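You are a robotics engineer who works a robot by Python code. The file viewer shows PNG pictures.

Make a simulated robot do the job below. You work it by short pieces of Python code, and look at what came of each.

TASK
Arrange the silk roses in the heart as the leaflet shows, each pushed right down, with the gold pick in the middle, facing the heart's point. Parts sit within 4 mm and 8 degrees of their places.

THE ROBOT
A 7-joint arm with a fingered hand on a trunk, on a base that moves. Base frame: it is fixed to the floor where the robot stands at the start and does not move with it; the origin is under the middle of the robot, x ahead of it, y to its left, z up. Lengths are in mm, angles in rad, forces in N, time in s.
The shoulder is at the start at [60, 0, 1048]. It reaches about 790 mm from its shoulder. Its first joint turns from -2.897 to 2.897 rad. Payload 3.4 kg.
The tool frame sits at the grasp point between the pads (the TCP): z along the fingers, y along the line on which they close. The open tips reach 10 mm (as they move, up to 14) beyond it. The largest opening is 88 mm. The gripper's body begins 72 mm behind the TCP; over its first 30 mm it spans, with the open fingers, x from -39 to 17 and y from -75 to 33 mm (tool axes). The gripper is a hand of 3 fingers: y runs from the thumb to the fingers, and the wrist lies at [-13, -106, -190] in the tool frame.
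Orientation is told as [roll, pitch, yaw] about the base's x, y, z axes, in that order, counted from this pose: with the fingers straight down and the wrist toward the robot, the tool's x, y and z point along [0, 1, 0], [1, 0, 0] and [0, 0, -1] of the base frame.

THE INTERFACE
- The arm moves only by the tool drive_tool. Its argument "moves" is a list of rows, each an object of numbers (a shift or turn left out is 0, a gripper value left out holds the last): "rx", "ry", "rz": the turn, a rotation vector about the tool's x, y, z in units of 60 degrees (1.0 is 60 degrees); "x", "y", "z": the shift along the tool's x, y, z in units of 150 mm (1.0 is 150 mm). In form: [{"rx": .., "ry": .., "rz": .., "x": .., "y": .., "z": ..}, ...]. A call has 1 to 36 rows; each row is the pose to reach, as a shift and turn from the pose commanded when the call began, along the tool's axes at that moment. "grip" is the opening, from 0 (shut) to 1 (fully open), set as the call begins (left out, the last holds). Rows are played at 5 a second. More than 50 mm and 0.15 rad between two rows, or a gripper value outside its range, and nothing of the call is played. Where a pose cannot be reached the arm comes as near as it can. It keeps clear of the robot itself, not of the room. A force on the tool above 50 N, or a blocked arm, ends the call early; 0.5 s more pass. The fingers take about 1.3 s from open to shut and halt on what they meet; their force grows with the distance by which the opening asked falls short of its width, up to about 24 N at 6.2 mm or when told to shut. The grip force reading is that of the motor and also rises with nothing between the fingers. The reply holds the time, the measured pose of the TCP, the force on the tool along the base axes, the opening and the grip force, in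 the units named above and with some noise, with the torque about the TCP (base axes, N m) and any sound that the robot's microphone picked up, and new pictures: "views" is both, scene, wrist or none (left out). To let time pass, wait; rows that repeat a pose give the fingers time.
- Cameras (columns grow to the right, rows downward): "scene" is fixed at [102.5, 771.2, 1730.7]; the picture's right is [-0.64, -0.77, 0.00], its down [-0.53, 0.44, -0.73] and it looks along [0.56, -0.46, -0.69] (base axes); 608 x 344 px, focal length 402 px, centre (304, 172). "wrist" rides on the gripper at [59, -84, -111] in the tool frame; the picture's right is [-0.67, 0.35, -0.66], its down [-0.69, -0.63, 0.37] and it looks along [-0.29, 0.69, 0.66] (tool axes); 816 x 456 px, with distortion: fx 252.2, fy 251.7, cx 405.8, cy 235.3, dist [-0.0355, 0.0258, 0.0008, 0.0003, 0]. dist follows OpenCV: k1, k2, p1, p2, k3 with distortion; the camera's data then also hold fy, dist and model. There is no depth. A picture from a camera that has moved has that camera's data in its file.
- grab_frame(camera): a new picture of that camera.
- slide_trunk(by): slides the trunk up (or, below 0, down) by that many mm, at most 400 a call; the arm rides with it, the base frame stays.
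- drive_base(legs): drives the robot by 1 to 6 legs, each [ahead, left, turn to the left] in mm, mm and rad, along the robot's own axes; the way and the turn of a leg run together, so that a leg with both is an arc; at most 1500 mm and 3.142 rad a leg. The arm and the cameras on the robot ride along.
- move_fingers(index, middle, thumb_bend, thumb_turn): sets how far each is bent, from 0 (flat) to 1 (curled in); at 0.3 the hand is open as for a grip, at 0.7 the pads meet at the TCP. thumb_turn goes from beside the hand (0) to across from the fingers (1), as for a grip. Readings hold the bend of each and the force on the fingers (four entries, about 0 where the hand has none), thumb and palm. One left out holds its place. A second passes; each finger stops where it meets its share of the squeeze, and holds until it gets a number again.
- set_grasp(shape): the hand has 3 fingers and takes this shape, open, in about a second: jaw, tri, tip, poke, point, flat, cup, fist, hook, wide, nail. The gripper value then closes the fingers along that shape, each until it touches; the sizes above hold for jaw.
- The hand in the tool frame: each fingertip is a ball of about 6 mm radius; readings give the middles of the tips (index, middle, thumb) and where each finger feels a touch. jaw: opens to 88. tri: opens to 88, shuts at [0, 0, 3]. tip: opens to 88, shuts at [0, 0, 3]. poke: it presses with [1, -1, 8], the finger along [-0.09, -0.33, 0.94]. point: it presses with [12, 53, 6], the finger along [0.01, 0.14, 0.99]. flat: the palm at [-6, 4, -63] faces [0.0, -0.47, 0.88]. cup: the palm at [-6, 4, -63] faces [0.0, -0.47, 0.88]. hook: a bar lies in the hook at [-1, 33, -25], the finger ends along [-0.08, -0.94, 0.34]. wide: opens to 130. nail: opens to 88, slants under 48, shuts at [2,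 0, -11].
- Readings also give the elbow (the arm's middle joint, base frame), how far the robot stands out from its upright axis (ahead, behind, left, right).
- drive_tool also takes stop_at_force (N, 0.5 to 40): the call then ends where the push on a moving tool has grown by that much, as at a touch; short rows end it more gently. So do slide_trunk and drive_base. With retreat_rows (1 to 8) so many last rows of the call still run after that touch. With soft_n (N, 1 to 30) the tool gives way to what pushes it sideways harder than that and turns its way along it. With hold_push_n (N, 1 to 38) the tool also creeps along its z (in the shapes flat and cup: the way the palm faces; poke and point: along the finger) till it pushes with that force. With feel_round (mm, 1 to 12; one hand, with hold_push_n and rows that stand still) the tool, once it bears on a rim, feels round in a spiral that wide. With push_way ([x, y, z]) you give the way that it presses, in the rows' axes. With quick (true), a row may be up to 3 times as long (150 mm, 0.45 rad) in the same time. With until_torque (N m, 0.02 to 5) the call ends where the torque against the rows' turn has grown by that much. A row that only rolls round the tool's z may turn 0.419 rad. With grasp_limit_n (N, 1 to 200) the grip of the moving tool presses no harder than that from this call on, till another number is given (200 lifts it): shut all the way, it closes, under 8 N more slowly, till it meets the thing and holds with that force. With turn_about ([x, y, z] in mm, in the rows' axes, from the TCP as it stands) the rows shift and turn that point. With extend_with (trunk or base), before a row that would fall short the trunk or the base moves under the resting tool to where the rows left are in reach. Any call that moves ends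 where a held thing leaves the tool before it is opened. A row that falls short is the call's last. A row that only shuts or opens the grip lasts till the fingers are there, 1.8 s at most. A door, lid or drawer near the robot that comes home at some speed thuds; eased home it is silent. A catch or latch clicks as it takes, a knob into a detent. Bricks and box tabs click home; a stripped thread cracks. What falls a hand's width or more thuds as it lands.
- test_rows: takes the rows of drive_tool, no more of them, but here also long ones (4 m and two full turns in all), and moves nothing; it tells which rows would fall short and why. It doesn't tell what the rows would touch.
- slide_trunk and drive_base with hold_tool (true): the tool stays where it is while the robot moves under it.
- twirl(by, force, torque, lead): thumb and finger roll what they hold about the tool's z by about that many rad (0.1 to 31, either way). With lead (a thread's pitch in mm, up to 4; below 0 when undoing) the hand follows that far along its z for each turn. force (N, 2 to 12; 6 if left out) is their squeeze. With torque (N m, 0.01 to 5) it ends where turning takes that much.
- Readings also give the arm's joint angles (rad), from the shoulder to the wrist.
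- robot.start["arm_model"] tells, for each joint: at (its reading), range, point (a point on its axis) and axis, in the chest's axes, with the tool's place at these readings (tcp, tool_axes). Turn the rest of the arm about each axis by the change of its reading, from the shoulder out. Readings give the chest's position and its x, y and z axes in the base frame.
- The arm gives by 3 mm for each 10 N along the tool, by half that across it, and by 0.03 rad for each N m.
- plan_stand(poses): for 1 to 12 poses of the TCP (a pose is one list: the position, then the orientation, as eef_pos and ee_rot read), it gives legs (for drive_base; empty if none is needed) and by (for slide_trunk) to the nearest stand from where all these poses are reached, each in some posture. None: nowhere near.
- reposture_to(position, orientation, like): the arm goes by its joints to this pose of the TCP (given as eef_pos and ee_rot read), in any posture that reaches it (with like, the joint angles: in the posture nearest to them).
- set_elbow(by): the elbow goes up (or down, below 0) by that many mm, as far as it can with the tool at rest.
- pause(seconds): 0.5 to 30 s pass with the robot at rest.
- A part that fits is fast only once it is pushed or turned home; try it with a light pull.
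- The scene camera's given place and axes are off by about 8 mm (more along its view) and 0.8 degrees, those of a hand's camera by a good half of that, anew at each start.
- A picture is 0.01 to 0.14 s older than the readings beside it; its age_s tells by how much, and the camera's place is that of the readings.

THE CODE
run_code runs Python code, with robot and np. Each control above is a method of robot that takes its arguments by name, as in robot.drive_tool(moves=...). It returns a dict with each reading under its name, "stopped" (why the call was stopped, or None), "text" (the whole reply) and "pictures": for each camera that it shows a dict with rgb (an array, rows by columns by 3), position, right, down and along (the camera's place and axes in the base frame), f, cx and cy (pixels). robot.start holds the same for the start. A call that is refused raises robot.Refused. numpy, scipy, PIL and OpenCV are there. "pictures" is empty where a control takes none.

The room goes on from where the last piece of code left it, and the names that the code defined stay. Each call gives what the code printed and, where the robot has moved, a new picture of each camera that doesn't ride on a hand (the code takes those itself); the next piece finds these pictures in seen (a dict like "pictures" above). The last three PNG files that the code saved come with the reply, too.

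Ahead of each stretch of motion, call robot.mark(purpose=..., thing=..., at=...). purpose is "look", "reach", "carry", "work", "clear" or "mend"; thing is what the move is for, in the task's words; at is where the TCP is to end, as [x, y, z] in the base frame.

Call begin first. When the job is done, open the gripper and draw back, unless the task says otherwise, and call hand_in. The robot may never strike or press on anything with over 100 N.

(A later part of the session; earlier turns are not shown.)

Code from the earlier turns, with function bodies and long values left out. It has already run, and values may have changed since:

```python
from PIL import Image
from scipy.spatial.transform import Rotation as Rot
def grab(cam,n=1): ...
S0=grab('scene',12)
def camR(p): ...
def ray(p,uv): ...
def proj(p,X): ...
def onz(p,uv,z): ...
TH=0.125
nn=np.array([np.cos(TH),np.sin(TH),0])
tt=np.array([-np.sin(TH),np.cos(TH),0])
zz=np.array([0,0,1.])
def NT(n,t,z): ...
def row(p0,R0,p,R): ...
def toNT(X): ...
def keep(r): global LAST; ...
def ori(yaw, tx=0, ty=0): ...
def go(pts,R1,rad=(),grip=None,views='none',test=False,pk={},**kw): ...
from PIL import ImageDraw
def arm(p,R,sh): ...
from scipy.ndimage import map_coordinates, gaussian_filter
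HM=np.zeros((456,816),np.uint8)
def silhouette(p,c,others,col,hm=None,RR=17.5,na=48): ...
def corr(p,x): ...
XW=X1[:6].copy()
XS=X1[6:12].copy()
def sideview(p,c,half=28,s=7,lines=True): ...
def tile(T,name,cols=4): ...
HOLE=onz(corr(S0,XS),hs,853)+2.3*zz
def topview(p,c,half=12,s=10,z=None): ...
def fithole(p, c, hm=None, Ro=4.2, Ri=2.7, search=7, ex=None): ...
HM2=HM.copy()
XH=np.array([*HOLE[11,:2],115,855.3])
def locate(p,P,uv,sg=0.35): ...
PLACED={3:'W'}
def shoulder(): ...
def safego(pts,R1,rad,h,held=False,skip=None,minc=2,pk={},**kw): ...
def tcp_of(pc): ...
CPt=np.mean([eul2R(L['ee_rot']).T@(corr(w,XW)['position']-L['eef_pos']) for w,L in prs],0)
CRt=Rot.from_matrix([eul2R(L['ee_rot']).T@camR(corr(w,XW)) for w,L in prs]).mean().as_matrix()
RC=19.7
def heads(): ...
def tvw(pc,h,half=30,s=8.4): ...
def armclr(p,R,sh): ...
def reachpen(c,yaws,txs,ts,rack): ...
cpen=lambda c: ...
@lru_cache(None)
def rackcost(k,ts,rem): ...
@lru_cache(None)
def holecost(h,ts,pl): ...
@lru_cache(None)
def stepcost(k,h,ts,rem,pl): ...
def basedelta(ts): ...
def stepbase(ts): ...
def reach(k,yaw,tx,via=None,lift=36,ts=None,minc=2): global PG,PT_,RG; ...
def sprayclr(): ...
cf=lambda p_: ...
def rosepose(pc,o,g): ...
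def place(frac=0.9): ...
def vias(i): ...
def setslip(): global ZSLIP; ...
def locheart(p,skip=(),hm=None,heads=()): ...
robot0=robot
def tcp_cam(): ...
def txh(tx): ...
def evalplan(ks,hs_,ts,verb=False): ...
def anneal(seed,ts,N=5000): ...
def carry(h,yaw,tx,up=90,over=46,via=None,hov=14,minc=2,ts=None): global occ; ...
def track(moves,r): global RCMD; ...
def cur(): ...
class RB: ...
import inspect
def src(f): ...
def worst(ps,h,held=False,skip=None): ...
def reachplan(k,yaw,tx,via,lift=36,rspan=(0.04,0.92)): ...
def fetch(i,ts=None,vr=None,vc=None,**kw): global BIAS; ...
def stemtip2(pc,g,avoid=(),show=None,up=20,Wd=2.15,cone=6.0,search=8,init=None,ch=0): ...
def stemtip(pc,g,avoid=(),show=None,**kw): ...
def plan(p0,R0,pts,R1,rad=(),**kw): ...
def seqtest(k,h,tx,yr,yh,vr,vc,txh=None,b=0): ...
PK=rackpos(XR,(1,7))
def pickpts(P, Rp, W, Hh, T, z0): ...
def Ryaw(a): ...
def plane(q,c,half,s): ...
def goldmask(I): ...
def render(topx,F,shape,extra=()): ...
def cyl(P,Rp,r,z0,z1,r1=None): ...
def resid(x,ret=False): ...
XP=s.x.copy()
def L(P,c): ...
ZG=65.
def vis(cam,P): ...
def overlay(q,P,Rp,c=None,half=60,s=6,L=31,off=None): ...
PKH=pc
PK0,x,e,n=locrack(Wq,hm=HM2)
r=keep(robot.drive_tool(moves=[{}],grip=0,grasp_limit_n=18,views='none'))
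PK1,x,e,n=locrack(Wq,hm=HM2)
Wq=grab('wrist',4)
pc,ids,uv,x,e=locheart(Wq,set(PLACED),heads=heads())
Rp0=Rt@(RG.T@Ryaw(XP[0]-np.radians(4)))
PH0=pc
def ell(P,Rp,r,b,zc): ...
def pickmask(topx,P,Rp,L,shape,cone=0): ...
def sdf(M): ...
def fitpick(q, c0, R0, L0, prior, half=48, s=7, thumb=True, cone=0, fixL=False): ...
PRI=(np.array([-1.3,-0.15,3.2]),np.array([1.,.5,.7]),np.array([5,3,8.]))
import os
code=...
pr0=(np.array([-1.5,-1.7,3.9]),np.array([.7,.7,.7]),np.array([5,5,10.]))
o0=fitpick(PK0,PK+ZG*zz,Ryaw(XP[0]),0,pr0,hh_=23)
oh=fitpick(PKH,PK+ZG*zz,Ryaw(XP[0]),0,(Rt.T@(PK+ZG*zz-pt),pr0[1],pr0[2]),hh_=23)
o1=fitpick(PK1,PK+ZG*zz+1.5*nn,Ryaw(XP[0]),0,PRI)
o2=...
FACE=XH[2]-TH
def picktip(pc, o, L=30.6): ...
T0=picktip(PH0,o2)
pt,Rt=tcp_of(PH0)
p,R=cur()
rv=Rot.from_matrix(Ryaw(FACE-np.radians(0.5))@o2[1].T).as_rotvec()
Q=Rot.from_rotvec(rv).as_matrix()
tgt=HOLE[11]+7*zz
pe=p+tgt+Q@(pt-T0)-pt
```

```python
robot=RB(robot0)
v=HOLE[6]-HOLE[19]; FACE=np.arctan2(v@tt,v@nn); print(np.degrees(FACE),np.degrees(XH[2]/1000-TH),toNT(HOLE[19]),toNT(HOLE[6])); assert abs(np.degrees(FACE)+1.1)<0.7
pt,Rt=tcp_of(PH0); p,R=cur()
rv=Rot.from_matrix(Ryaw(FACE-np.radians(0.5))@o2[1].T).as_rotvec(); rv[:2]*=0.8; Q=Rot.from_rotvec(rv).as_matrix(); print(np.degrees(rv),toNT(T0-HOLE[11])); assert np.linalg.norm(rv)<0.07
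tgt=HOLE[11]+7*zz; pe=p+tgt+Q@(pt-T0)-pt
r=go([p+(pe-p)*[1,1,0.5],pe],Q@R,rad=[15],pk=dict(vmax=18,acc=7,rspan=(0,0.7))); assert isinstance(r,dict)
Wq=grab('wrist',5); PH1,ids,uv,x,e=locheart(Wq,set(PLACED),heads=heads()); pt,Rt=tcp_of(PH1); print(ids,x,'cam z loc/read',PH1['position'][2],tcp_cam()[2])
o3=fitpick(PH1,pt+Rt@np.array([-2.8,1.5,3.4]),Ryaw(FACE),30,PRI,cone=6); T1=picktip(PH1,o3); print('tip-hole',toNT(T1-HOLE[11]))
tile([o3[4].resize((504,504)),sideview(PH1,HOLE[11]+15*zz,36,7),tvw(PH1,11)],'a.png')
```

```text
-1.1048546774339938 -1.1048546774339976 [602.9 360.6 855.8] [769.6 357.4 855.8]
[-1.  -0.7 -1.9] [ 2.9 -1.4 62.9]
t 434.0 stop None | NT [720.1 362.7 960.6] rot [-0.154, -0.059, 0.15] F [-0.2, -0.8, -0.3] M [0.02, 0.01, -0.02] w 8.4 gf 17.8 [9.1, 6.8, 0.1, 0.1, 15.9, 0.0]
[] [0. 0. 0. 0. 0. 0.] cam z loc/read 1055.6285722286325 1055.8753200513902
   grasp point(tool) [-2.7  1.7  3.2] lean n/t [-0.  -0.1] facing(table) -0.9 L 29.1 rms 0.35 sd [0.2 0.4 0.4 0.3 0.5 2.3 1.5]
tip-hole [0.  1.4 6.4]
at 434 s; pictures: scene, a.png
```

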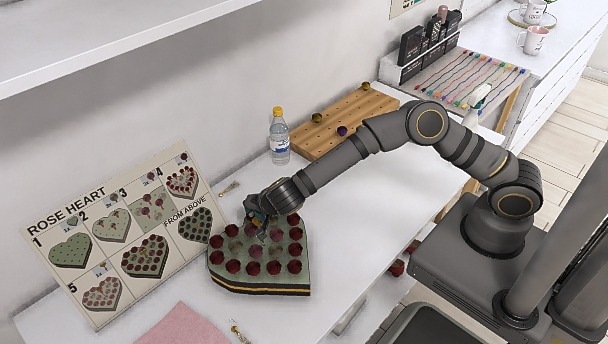

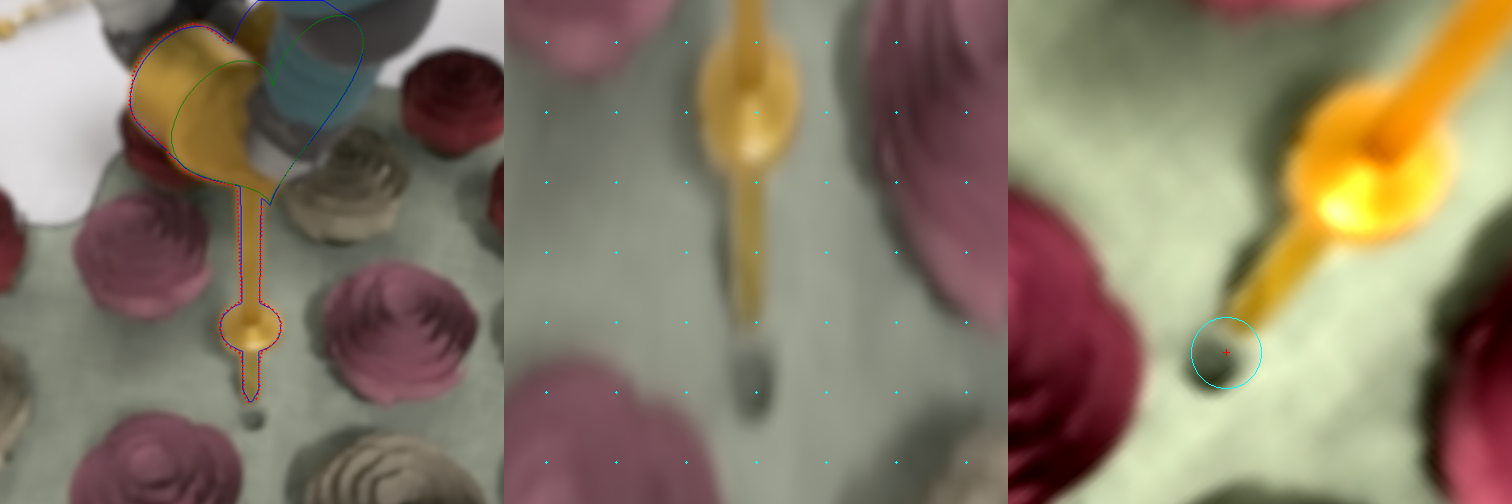

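```python
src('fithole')
for hm in (HM2,HM):
    o=fithole(PH1,HOLE[11],hm,search=4); print(None if o is None else (toNT(o[1]-HOLE[11]),o[2:]))
def tv2(q,c,half=16,s=16):
    I=topview(q,c,half,s); m=np.percentile(I[...,1],70); im=Image.fromarray(((I/m*165-40)*1.5).clip(0,255).astype(np.uint8)); d=ImageDraw.Draw(im); u=half*s
    d.ellipse([u-4.2*s,u-4.2*s,u+4.2*s,u+4.2*s],outline='cyan'); d.line([u-4,u,u+4,u],fill='red'); d.line([u,u-4,u,u+4],fill='red'); return im
tile([tv2(PH0,HOLE[11]),tv2(PH1,HOLE[11])],'a.png')
```

```text
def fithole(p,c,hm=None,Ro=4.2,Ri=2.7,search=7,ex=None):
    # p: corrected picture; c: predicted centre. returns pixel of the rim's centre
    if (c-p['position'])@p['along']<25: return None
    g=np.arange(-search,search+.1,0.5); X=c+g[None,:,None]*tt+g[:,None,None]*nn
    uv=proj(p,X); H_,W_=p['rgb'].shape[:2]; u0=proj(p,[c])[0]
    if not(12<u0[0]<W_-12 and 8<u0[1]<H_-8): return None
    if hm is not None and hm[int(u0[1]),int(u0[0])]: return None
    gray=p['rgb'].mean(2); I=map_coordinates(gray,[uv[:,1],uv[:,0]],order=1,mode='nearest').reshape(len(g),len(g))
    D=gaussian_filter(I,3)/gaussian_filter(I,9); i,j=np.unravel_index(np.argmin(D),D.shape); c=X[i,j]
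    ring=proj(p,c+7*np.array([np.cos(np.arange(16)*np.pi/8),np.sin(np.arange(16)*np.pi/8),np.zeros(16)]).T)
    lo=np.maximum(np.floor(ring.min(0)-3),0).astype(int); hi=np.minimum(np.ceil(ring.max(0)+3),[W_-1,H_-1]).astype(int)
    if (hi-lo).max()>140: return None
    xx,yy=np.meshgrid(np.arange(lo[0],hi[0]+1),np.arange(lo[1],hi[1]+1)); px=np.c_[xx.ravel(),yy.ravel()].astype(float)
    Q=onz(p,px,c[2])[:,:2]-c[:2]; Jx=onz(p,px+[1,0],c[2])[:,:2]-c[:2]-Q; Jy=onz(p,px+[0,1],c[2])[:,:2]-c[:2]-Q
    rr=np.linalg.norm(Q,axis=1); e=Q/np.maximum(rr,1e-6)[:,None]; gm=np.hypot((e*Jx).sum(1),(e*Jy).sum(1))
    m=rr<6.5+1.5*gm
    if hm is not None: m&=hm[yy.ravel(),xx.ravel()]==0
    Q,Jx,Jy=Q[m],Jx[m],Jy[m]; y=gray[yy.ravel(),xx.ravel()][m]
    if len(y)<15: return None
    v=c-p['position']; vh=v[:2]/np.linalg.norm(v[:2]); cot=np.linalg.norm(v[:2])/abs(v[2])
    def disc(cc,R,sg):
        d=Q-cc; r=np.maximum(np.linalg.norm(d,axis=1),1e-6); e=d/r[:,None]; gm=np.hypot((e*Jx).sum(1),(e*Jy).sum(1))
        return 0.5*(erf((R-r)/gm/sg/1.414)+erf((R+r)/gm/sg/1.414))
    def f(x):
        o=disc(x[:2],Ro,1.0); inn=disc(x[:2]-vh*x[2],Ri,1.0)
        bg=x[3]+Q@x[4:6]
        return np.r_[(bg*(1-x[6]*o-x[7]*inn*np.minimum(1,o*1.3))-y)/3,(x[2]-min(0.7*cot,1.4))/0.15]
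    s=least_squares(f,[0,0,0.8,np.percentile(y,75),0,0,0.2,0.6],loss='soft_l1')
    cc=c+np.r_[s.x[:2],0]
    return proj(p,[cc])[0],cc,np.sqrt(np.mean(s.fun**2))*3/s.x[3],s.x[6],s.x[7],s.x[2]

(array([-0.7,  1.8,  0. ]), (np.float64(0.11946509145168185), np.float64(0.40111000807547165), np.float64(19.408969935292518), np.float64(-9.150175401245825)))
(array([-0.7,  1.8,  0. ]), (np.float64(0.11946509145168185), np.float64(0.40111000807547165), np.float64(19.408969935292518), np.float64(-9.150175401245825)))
at 434 s; pictures: a.png
```

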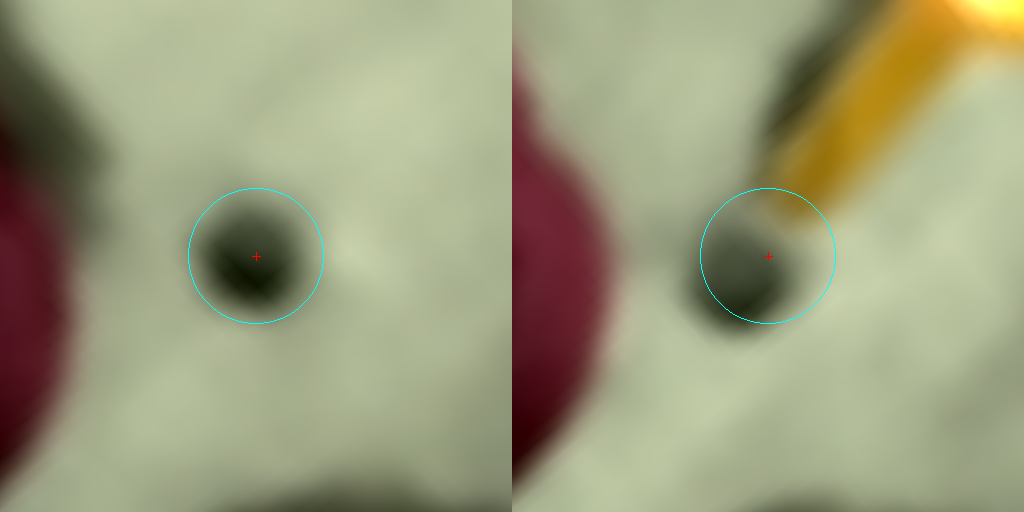

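```python
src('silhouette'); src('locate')
def rosecent(pc,hm=HM2,extra=()):
    out={}
    for i in PLACED:
        c0=HOLE[i]+RC*zz; c=c0.copy(); o=[HOLE[j]+RC*zz for j in PLACED if j!=i]+list(extra); s=None
        if (c-pc['position'])@pc['along']<50: continue
        for it in range(2):
            try: s=silhouette(pc,c,o,PLACED[i],hm)
            except Exception as ex: s=None
            if s is None: break
            c=pc['position']+ray(pc,s[0])[0]*np.linalg.norm(c-pc['position'])
        if s is not None and 16.5<s[1][2]<19.8 and np.linalg.norm(c-c0)<5: out[i]=(s[0],c,s[1][2])
    return out
A0=rosecent(PH0); A1=rosecent(PH1)
for i in PLACED: print(i,PLACED[i],*[(toNT(A[i][1]-HOLE[i]-RC*zz),round(A[i][2],1)) if i in A else None for A in (A0,A1)])
```

```text
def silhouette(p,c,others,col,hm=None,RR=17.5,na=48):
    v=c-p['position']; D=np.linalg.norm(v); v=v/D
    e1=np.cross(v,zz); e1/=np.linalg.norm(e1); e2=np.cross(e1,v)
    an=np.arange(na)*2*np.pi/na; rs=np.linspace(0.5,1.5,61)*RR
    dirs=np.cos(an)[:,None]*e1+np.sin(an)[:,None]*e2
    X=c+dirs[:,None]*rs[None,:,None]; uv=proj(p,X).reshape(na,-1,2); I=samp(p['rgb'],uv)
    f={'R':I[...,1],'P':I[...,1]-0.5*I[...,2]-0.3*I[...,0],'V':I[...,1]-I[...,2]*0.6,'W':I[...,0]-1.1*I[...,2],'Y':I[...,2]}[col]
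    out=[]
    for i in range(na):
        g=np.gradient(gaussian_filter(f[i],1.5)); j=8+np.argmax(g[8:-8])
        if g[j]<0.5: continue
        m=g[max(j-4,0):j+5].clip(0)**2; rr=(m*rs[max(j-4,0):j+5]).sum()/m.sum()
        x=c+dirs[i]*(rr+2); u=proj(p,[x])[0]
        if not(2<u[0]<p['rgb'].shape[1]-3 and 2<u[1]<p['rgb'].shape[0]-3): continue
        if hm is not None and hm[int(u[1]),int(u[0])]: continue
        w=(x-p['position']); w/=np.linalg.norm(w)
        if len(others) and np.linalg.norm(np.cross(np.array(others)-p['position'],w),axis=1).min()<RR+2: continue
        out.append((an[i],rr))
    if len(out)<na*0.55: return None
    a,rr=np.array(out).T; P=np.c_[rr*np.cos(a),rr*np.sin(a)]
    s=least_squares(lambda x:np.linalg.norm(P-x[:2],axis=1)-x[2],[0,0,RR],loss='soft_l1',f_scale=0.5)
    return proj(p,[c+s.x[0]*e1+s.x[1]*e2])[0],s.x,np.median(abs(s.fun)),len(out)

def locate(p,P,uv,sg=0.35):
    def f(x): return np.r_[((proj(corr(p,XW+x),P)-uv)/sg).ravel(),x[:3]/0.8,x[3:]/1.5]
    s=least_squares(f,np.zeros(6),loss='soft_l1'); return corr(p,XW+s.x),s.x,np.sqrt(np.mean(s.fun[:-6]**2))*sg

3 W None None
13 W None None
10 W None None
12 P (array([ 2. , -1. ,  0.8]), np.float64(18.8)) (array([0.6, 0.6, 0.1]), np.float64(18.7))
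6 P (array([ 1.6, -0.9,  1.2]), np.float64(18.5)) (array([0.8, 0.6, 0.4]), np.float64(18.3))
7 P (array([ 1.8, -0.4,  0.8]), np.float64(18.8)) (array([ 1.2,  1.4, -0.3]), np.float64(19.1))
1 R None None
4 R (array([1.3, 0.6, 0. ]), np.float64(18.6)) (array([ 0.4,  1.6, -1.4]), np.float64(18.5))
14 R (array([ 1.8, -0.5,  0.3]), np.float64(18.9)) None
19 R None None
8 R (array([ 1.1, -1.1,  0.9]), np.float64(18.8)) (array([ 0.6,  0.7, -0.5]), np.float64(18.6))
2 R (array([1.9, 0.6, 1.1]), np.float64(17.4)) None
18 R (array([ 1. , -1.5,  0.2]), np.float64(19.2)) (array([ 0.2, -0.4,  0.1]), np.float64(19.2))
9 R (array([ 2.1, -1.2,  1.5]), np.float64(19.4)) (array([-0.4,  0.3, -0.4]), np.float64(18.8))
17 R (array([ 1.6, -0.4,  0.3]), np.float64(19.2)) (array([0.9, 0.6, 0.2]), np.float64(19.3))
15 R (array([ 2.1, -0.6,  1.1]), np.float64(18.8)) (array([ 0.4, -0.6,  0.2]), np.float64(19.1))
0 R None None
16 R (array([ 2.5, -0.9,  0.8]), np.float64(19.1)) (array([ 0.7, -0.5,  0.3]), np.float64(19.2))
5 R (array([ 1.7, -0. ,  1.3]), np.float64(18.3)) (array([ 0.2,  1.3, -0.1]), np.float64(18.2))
at 434 s; pictures: none, as the robot has not moved
```

```python
ids=[i for i in A0 if i in A1]
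for zc in (RC+1.5,RC+3,RC+4.5):
    P=np.array([onz(PH0,[A0[i][0]],HOLE[i,2]+zc)[0] for i in ids]); UV=np.array([A1[i][0] for i in ids])
    pc,x,e=locate(Wq,P,UV,0.6); d=pc['position']-PH1['position']
    Tn=pc['position']+camR(pc)@(camR(PH1).T@(T1-PH1['position']))
    hb=onz(pc,proj(PH1,[HOLE[11]-1.6*nn+1.3*tt]),HOLE[11,2])[0]
    print(zc,'mean off',toNT((P-HOLE[ids]).mean(0)),x,round(e,2),'tip-hole',toNT(Tn-HOLE[11]),'hole seen',toNT(hb-HOLE[11]))
```

```text
21.2 mean off [ 1.5 -0.5 21.2] [ 2.4 -0.2 -0.6  0.1  0.4  0.6] 0.48 tip-hole [0.5 0.5 8.7] hole seen [-0.  -0.5  0. ]
22.7 mean off [ 0.9 -0.2 22.7] [ 2.7 -0.3 -0.8  0.1  0.4  0.6] 0.49 tip-hole [0.6 0.4 9. ] hole seen [ 0.2 -0.7  0. ]
24.2 mean off [ 0.3  0.1 24.2] [ 3.  -0.3 -0.9  0.1  0.4  0.6] 0.49 tip-hole [0.6 0.4 9.4] hole seen [ 0.3 -0.9  0. ]
at 434 s; pictures: none, as the robot has not moved
```

```python
robot=RB(robot0); p,R=cur(); off=-0.35*nn-0.8*tt; hv=8.7
robot.mark(purpose='work',thing='gold pick',at=(p+off-(hv+30.6)*zz).tolist())
zs=[4.5,0.5,-2.5,-6,-10,-14.8,-19.6,-24]
rows=[row(p,R,p+off-(hv-z)*zz,R) for z in zs]
t=robot.test_rows(moves=rows)['text']; assert t.startswith('every row'),t
r=keep(robot.drive_tool(moves=rows,views='none',stop_at_force=5.5)); print('went',toNT(cur()[0]-p))
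REF={i:onz(PH0,[A0[i][0]],HOLE[i,2]+RC+3)[0] for i in A0}
def locheads(W):
    pc=corr(W,XW); pk=[HOLE[11]+z*zz for z in (55,70)]
    A=rosecent(pc,extra=pk); ids=[i for i in A if i in REF]
    pc,x,e=locate(W,np.array([REF[i] for i in ids]),np.array([A[i][0] for i in ids]),0.6); print('   loc',x,round(e,2),len(ids)); return pc
Wq=grab('wrist',4); PH2=locheads(Wq); pt,Rt=tcp_of(PH2)
o4=fitpick(PH2,pt+Rt@np.array([-2.8,1.5,3.4]),Ryaw(FACE),0,PRI); print('collar-hole',toNT(o4[0]-HOLE[11]))
tile([o4[4].resize((504,504)),sideview(PH2,HOLE[11]+15*zz,36,7)],'a.png')
```

```text
t 436.1 stop None | NT [718.2 362.2 928.1] rot [-0.154, -0.059, 0.15] F [0.7, -0.2, -0.2] M [0.0, 0.02, 0.01] w 7.5 gf 18.2 [8.8, 6.4, 0.0, 0.1, 15.3, 0.0]
went [ -2.   -0.6 -32.5]
   loc [ 2.8 -1.3 -2.7 -0.2  0.7  0.6] 0.59 9
   grasp point(tool) [-2.4  1.6  3.4] lean n/t [-2.5  0.9] facing(table) -2.7 L 0.0 rms 0.33 sd [0.2 0.4 0.4 0.4 0.5 2.5 3. ]
collar-hole [ 1.2 -0.1  7.6]
at 436 s; pictures: scene, a.png
```

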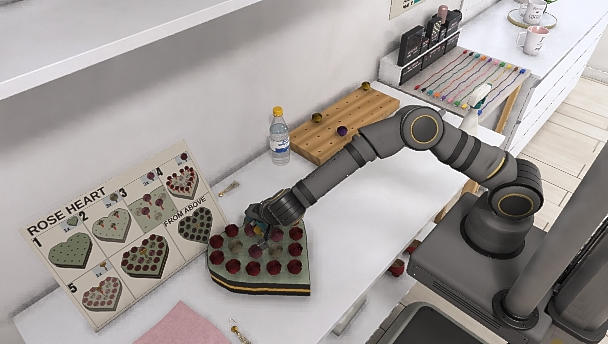

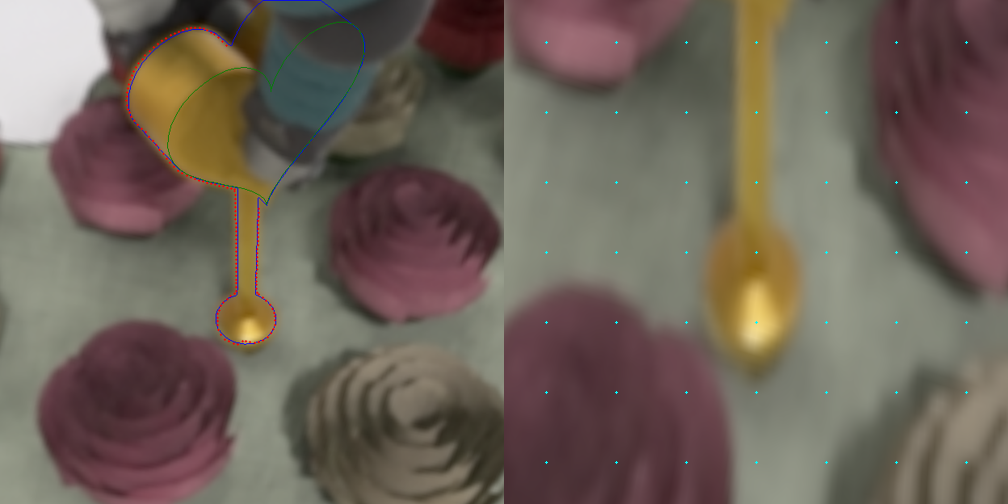

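```python
robot=RB(robot0); p,R=cur(); off=1.4*nn-0.7*tt
rows=[row(p,R,p+off*min(1,d/6)-d*zz,R) for d in (3,6,9,11.5)]
r=keep(robot.drive_tool(moves=rows,views='none',stop_at_force=14)); print('went',toNT(cur()[0]-p),r.get('touch'))
Wq=grab('wrist',4); PH3=locheads(Wq); pt,Rt=tcp_of(PH3)
o5=fitpick(PH3,pt+Rt@np.array([-2.8,1.5,3.4]),Ryaw(FACE),0,PRI); print('collar-hole',toNT(o5[0]-HOLE[11]))
tile([o5[4].resize((504,504)),sideview(PH3,HOLE[11]+15*zz,36,7)],'a.png')
```

```text
t 437.1 stop None | NT [719.4 361.4 920.1] rot [-0.151, -0.062, 0.151] F [0.0, -0.4, 5.8] M [-0.02, 0.02, 0.01] w 7.6 gf 18.3 [9.4, 7.1, 0.0, 0.0, 16.3, 0.0]
went [ 1.2 -0.8 -8. ] [[3.7, 6.4, 1.7], [-7.8, 5.7, 3.7], [-0.1, -5.5, 3.5]]
   loc [ 2.2 -0.7 -1.7 -0.5  0.7  0.5] 0.67 9
   grasp point(tool) [-2.4  1.6  2.9] lean n/t [-1.7  0.4] facing(table) -2.9 L 0.0 rms 0.36 sd [0.2 0.4 0.5 0.4 0.6 2.2 3. ]
collar-hole [ 1.6 -0.5  0.9]
at 437 s; pictures: scene, a.png
```

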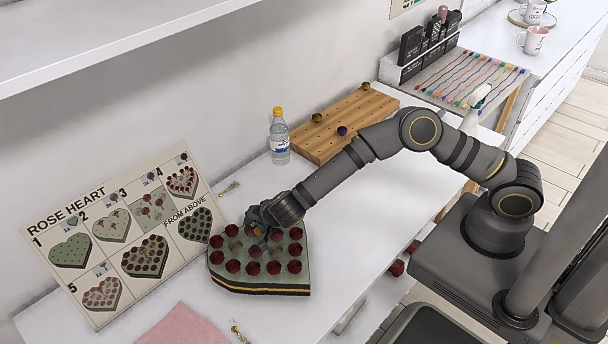

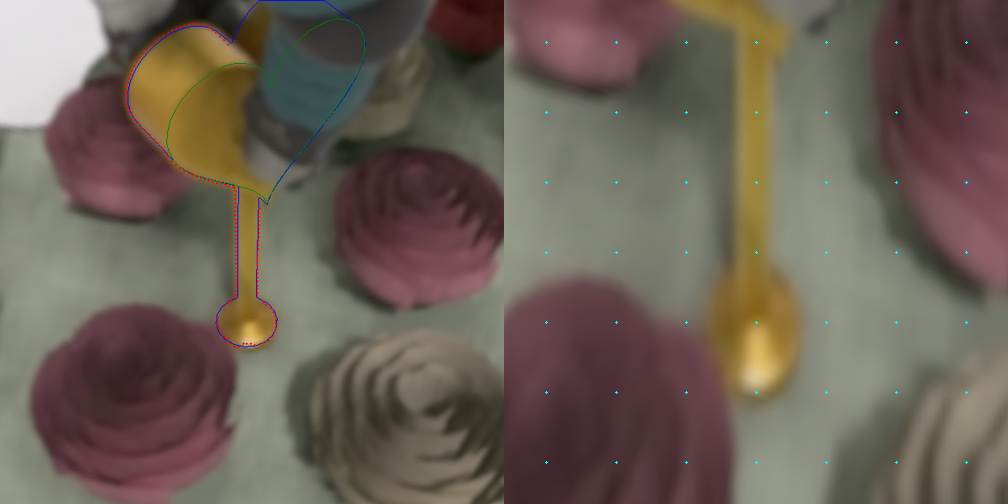

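```python
robot=RB(robot0); p,R=cur()
# the arm has given way under the load: aim from the commanded pose
rows=[row(p,R,p-d*zz,R) for d in (2.5,2.5)]
r=keep(robot.drive_tool(moves=rows,views='none',stop_at_force=10)); print('went',toNT(cur()[0]-p),r.get('touch'))
Wq=grab('wrist',4); PH4=locheads(Wq); pt,Rt=tcp_of(PH4)
o6=fitpick(PH4,pt+Rt@np.array([-2.8,1.5,3.4]),Ryaw(FACE),0,PRI); print('collar-hole',toNT(o6[0]-HOLE[11]))
tile([sideview(q,HOLE[11]+15*zz,36,7) for q in (PH3,PH4)],'a.png')
```

```text
t 437.7 stop None | NT [720.5 361.3 920.3] rot [-0.153, -0.064, 0.15] F [1.2, -0.5, 10.3] M [0.02, 0.02, -0.02] w 7.6 gf 17.8 [10.0, 7.7, 0.0, 0.0, 17.2, 0.1]
went [ 1.1 -0.1  0.2] [[3.6, 5.4, 1.5], [-8.2, 4.5, 2.4], [0.1, -6.1, 3.1]]
   loc [ 1.7 -0.6 -2.1 -0.   0.3  0.5] 0.58 9
   grasp point(tool) [-2.6  1.7  2.4] lean n/t [-1.6  0.2] facing(table) -3.5 L 0.0 rms 0.30 sd [0.3 0.5 0.6 0.3 0.5 2.3 3. ]
collar-hole [ 1.6 -0.6  0.6]
at 438 s; pictures: scene, a.png
```

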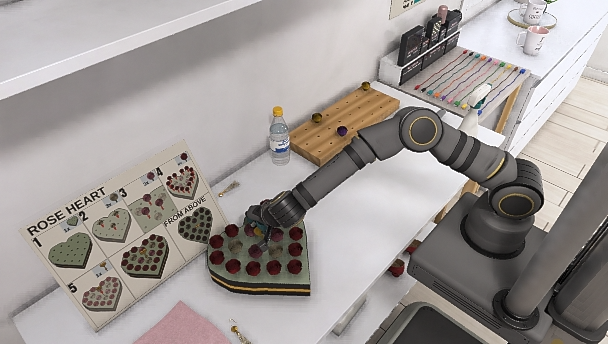

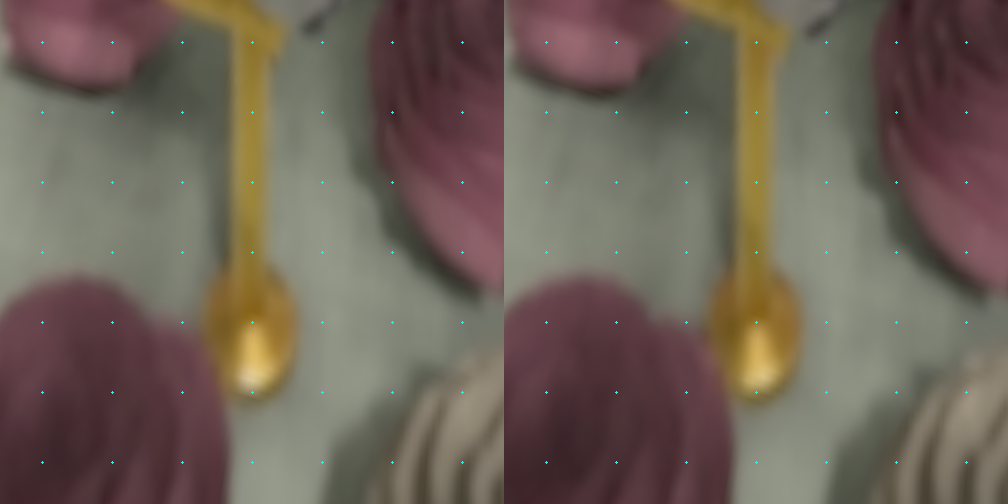

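```python
robot=RB(robot0); p,R=cur()
robot.mark(purpose='clear',thing='gold pick',at=(p+52*zz).tolist())
rows=[row(p,R,p+zz*3,R)]*3+[row(p,R,p+zz*(3+49*s),R) for s in (0.1,0.35,0.7,1.0)]
r=keep(robot.drive_tool(moves=rows,grip=0.5,views='none'))
Wq=grab('wrist',5); PH5=locheads(Wq); pt,Rt=tcp_of(PH5)
c=HOLE[11]+ZG*zz
o7=fitpick(PH5,c,Ryaw(FACE),0,(Rt.T@(c-pt),np.array([1.5,1.5,1.0]),np.array([5,5,10.])),hh_=28); print('collar-hole',toNT(o7[0]-HOLE[11]),'target facing',np.degrees(FACE))
tile([o7[4]],'a.png'); Image.fromarray(Wq['rgb'].clip(0,255).astype(np.uint8)).resize((1632,912),Image.BICUBIC).save('w.png')
```

```text
t 439.6 stop None | NT [720.7 361.4 965.5] rot [-0.154, -0.058, 0.153] F [0.1, -0.1, 0.1] M [-0.04, 0.0, 0.04] w 42.6 gf 0.1 [0.1, 0.0, 0.0, 0.0, 0.1, 0.0]
   loc [ 2.8 -0.3 -0.4 -0.   0.6  1.1] 0.43 11
   grasp point(tool) [ 3.8  1.2 49.7] lean n/t [-0.4 -0.3] facing(table) -3.8 L 0.0 rms 0.32 sd [0.2 0.3 0.5 0.3 0.4 0.9 3. ]
collar-hole [ 2.8 -1.1 -2.6] target facing -1.1048546774339938
at 440 s; pictures: scene, a.png, w.png
```

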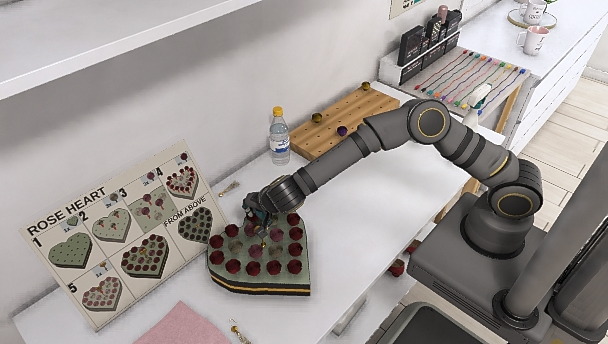

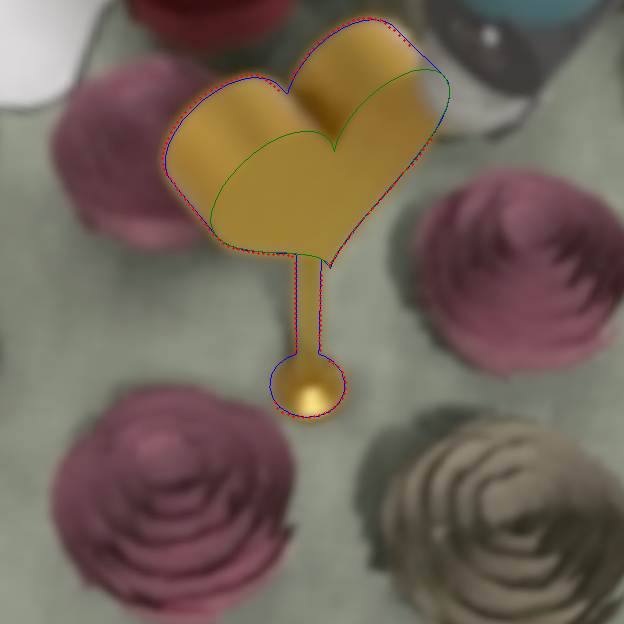

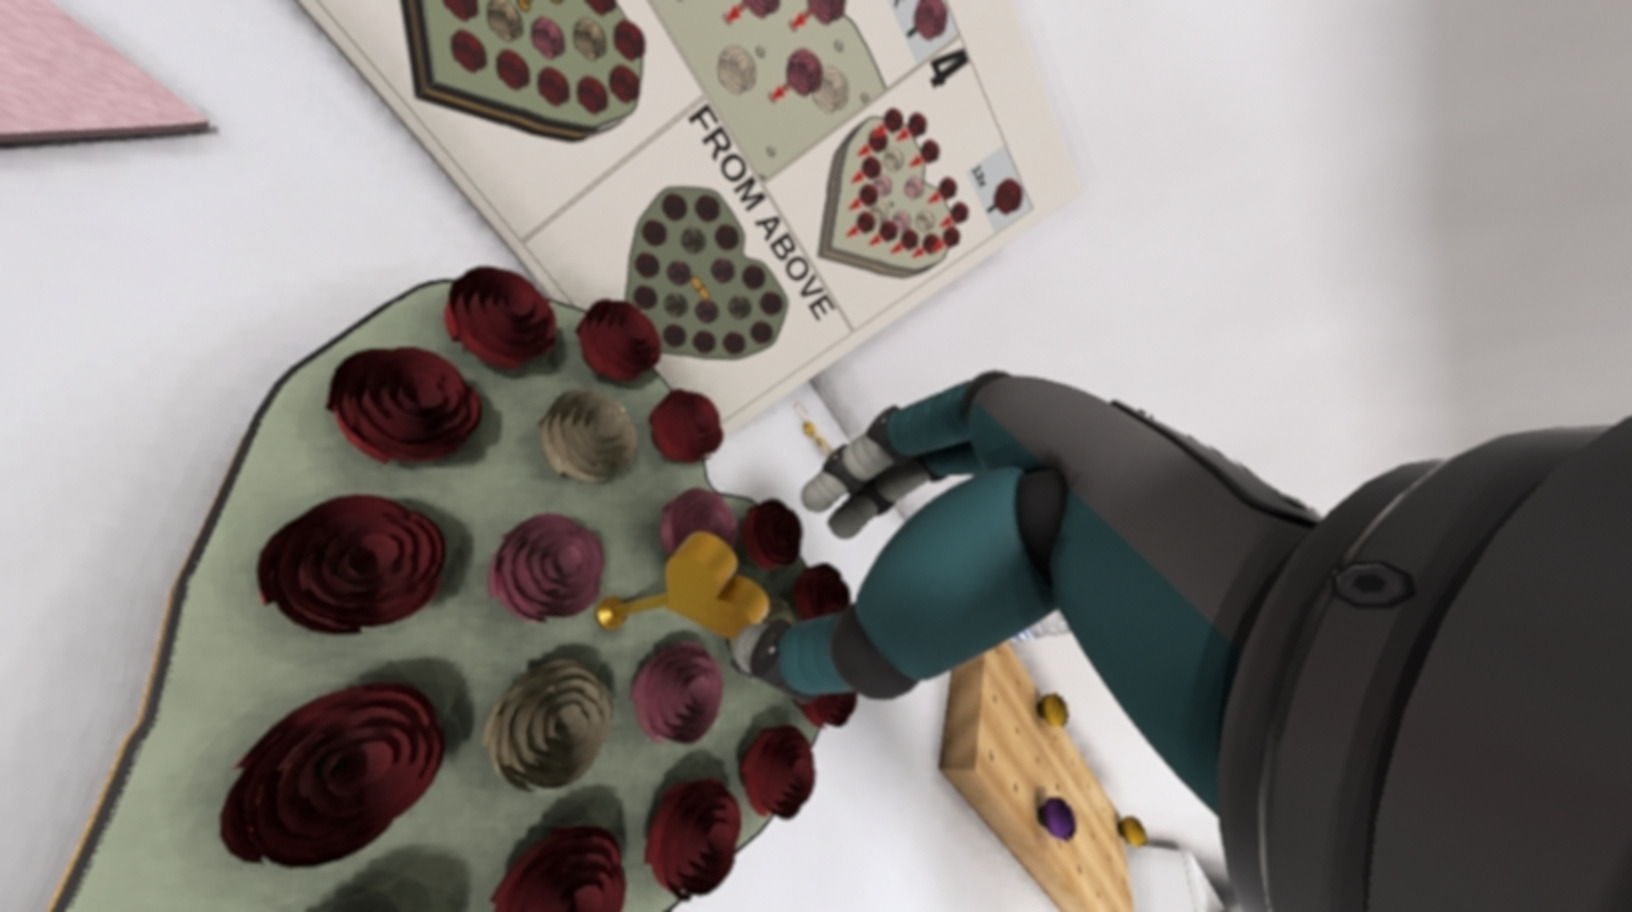

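```python
p0,R0=cur(); sh=shoulder(); H=np.array(heads())
for (n_,t_,z_,yw,tx) in [(590,200,1020,0,10),(600,180,1010,15,15),(620,150,1000,25,15),(580,220,1030,10,15),(620,170,1030,20,8),(640,130,1010,35,15)]:
    R=ori(yw,tx); p=NT(n_,t_,z_); q=dict(PH5); Rc=R@CRt; q['position']=p+R@CPt; q['right'],q['down'],q['along']=Rc.T
    uv=proj(q,H); ok=[(20<u[0]<796 and 20<u[1]<436 and not HM2[int(u[1]),int(u[0])]) for u in uv]
    print((n_,t_,z_,yw,tx),sum(ok),uv.min(0),uv.max(0),round(arm(p,R,sh)[0]),robot.test_rows(moves=[row(p0,R0,p0+40*zz,R0),row(p0,R0,p,R)])['text'].split('\n')[0][:80])
```

```text
(590, 200, 1020, 0, 10) 19 [128.9  69.9] [339.4 228.6] 267 every row is in reach
(600, 180, 1010, 15, 15) 19 [148.8  97. ] [349.8 238.5] 226 would fall short: row 2 (row 2: joint 4 at its end (1 is at the shoulder); short
(620, 150, 1000, 25, 15) 19 [153.1  90.3] [354.6 229.5] 226 would fall short: row 2 (row 2: joint 4 at its end (1 is at the shoulder); short
(580, 220, 1030, 10, 15) 19 [183.5 122.2] [354.8 259.3] 249 every row is in reach
(620, 170, 1030, 20, 8) 19 [154.2  93.8] [354.7 235.3] 266 every row is in reach
(640, 130, 1010, 35, 15) 19 [169.3 103.5] [354.7 235.4] 253 every row is in reach
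at 440 s; pictures: scene
```

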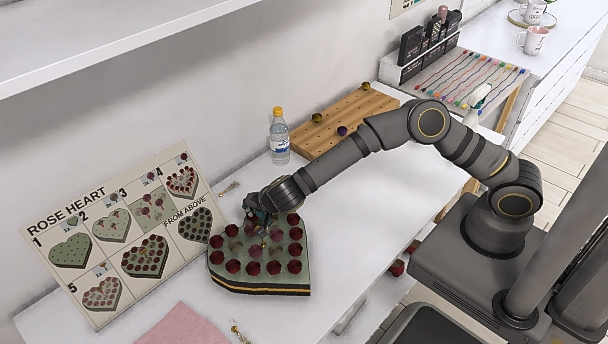

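```python
robot=RB(robot0); p,R=cur(); pf=NT(625,185,1015); Rf=ori(0,8)
robot.mark(purpose='clear',thing='the heart with roses and gold pick',at=pf.tolist())
safego([p+40*zz-8*nn-12*tt,pf],Rf,[(25,90)],40,pk=dict(rspan=(0.1,0.95),vmax=36),grip=1.0)
WF=grab('wrist',6); PF=locheads(WF); SF=grab('scene',6)
Image.fromarray((255*(WF['rgb']/255).clip(0,1)**0.8).astype(np.uint8)).crop((60,20,420,300)).resize((1440,1120),Image.BICUBIC).save('w.png')
Image.fromarray((255*(SF['rgb']/255).clip(0,1)**0.8).astype(np.uint8)).crop((0,130,330,340)).resize((1485,945),Image.BICUBIC).save('a.png')
```

```text
rows 9 clear ((59.3, 0.0), 396, 497)
t 442.5 stop None | NT [ 625.1  185.3 1015.8] rot [0.003, -0.14, 0.123] F [0.4, -0.1, 0.4] M [0.0, -0.03, -0.02] w 82.4 gf 0.0 [0.0, 0.1, 0.1, 0.0, 0.1, 0.0]
   q [0.19, -0.09, 0.84, 2.35, 2.0, -0.44, -1.5]
   loc [ 0.2 -1.6  1.4 -0.4  1.6  3.3] 0.76 13
at 443 s; pictures: scene, w.png, a.png
```

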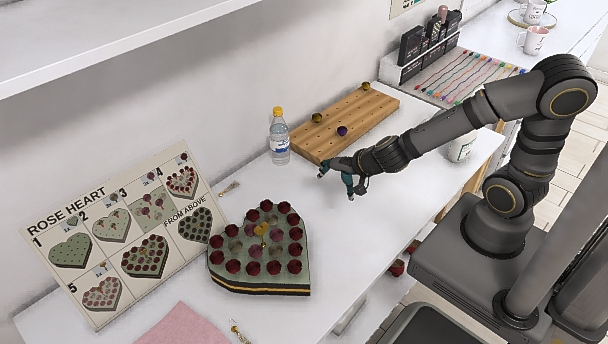

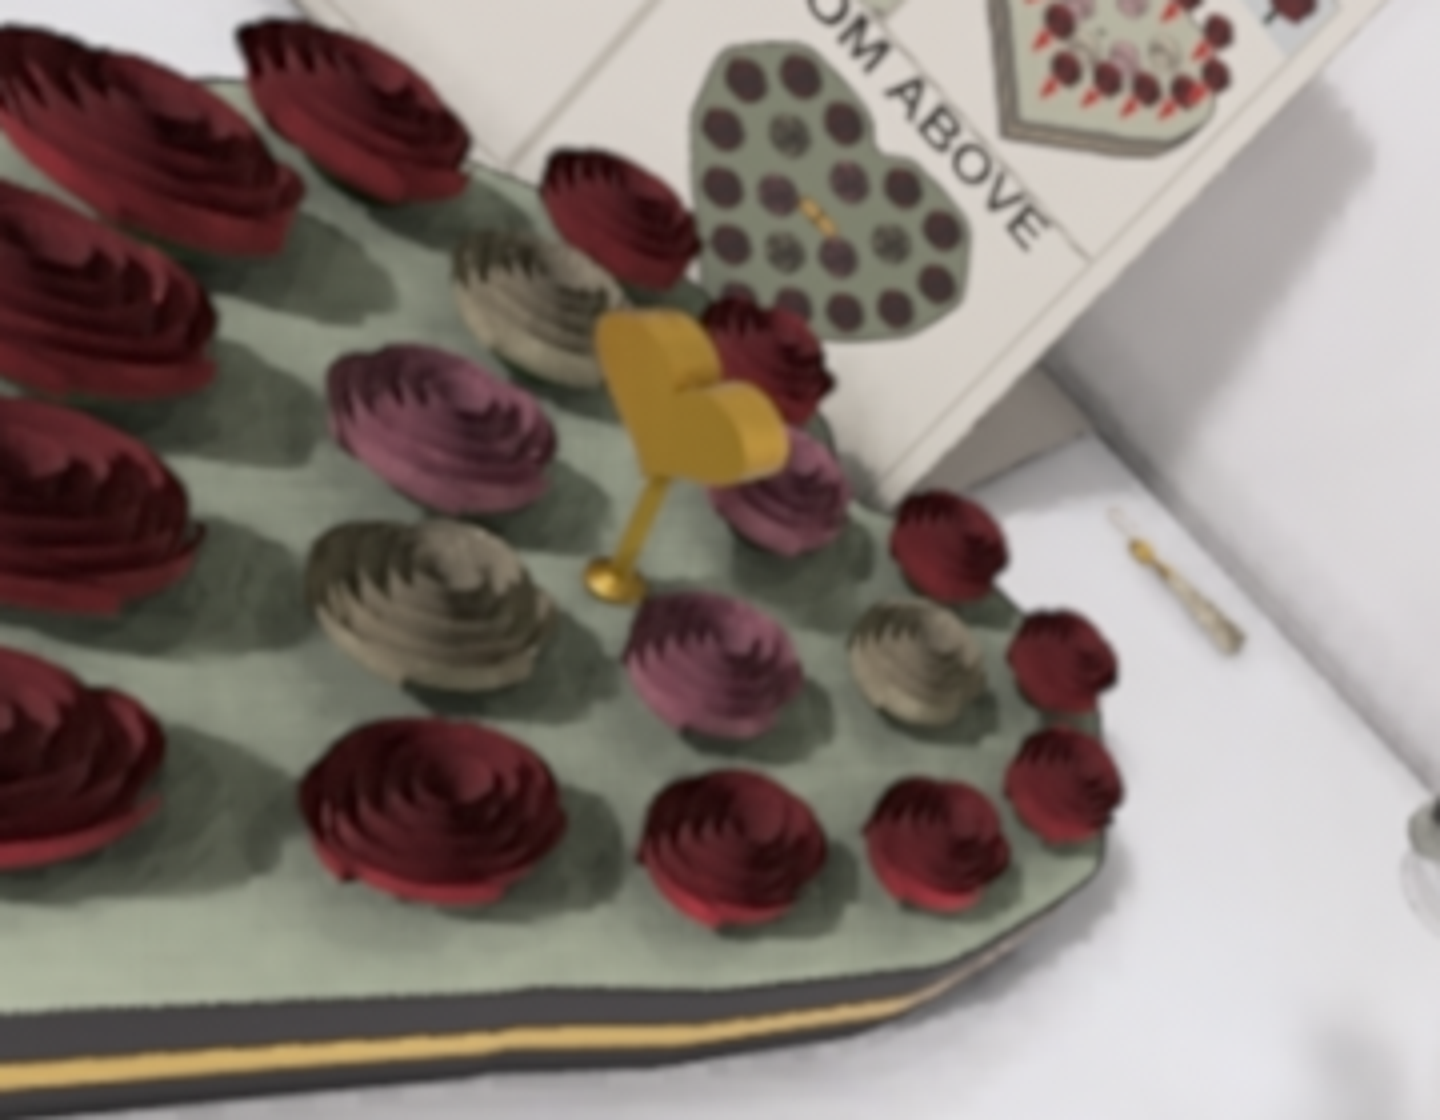

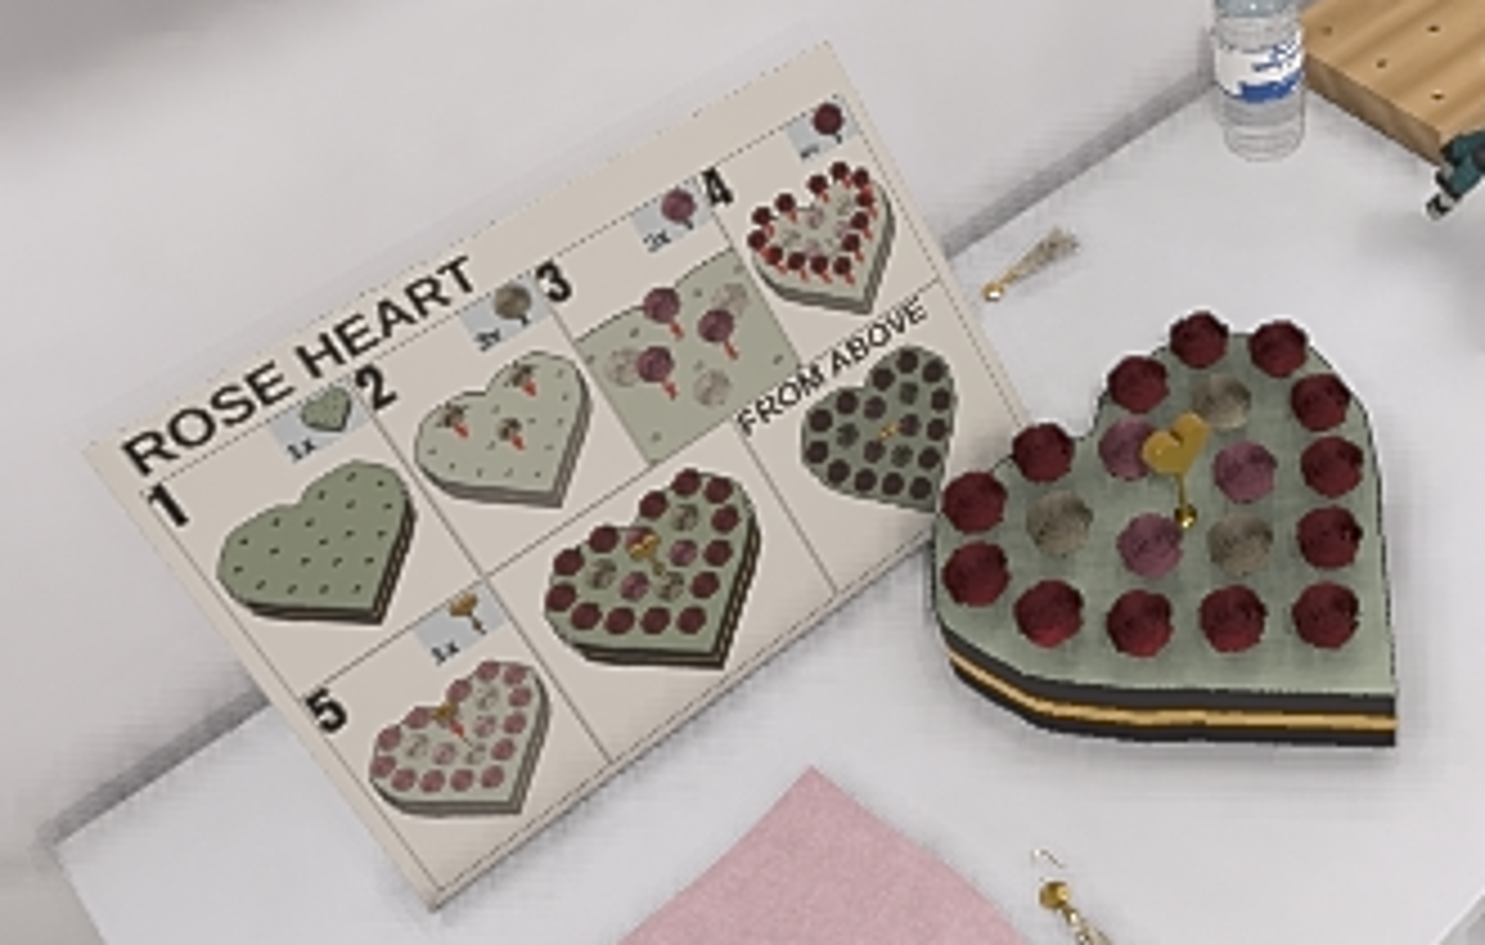

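```python
exec(inspect.getsource(silhouette).replace("'W':I[...,0]-1.1*I[...,2]","'W':3*(I[...,1]-I[...,0])").replace("def silhouette","def silh2").replace("len(out)<na*0.55","len(out)<na*0.45"))
def cents(pc,hm):
    out={}
    for i in PLACED:
        c0=HOLE[i]+(RC+2)*zz; c=c0.copy(); o=[HOLE[j]+RC*zz for j in PLACED if j!=i]+[HOLE[11]+66*zz]; s=None
        for it in range(3):
            s=silh2(pc,c,o,PLACED[i],hm)
            if s is None: break
            c=pc['position']+ray(pc,s[0])[0]*np.linalg.norm(c-pc['position'])
        if s is not None and 15.5<s[1][2]<20.5: out[i]=s[0]
    return out
SFc=corr(SF,XS); views=[(PF,cents(PF,None)),(SFc,cents(SFc,None)),(PH5,cents(PH5,HM2)),(PH0,cents(PH0,HM2))]
res={}
for i in PLACED:
    rowv=[]
    for q,C in views:
        if i not in C: rowv.append(np.nan); continue
        d=ray(q,C[i])[0]; o=q['position']; h=d[:2]/np.linalg.norm(d[:2]); s=((HOLE[i]-o)[:2]@h)/np.linalg.norm(d[:2]); P=o+s*d
        el=np.degrees(np.arcsin(-d[2])); rowv.append(P[2]-HOLE[i,2] if el<62 else np.nan)
    res[i]=rowv
M=np.array(list(res.values())); med=np.nanmedian(M,0); print('median centre height per view',med)
for i,v in res.items(): print(i,PLACED[i],np.round(np.array(v)-med,1), 'mean %.1f'%np.nanmean(np.array(v)-med))
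pt,Rt=tcp_of(PF); c=HOLE[11]+ZG*zz
o8=fitpick(PF,c,Ryaw(FACE),0,(Rt.T@(c-pt),np.array([1.5,1.5,1.0]),np.array([5,5,10.])),thumb=False); print('collar-hole',toNT(o8[0]-HOLE[11]))
a=S0['rgb'].astype(float); b=SF['rgb']; D=np.abs(gaussian_filter(a,(1,1,0))-gaussian_filter(b*np.median(a)/np.median(b),(1,1,0))).max(2)
tile([Image.fromarray(a.astype(np.uint8)),Image.fromarray(b.clip(0,255).astype(np.uint8)),Image.fromarray((D*5).clip(0,255).astype(np.uint8)).convert('RGB'),o8[4].resize((344,344))],'a.png',cols=2)
```

```text
median centre height per view [23.4 21.3 22.9 23.2]
3 W [ 1.3 -0.6  nan  0.3] mean 0.3
13 W [1.7 0.1 nan nan] mean 0.9
10 W [1.4 1.  1.7 1.2] mean 1.3
12 P [0.  0.3 nan nan] mean 0.1
6 P [-0.2  0.   0.9  0.2] mean 0.2
7 P [ 0.4 -0.7  0.  -0.2] mean -0.1
1 R [-1.5 -0.1  nan -1.2] mean -0.9
4 R [-1.  -0.4 -2.1 -3.5] mean -1.7
14 R [ 2.5 -0.3 -1.8  nan] mean 0.2
19 R [2.1 0.1 nan nan] mean 1.1
8 R [ 1.   0.4 -0.2 -0.4] mean 0.2
2 R [-0.7  0.1  nan -0.8] mean -0.5
18 R [-1.5  0.3  nan  nan] mean -0.6
9 R [-0.6 -0.4 -0.7  0.6] mean -0.3
17 R [ 4.1 -0.1  nan  nan] mean 2.0
15 R [-1.   0.6  0.6  0.6] mean 0.2
0 R [-1.4 -0.3  nan  nan] mean -0.8
16 R [-0.9  0.8  nan  nan] mean -0.1
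5 R [ 0.5 -0.2  0.1  0. ] mean 0.1
   grasp point(tool) [174.8  86.2 113. ] lean n/t [-0.9 -0.4] facing(table) -5.6 L 0.0 rms 0.41 sd [0.2 0.3 0.4 0.4 0.5 1.1 3. ]
collar-hole [ 6.9  4.4 -4.6]
at 443 s; pictures: a.png
```

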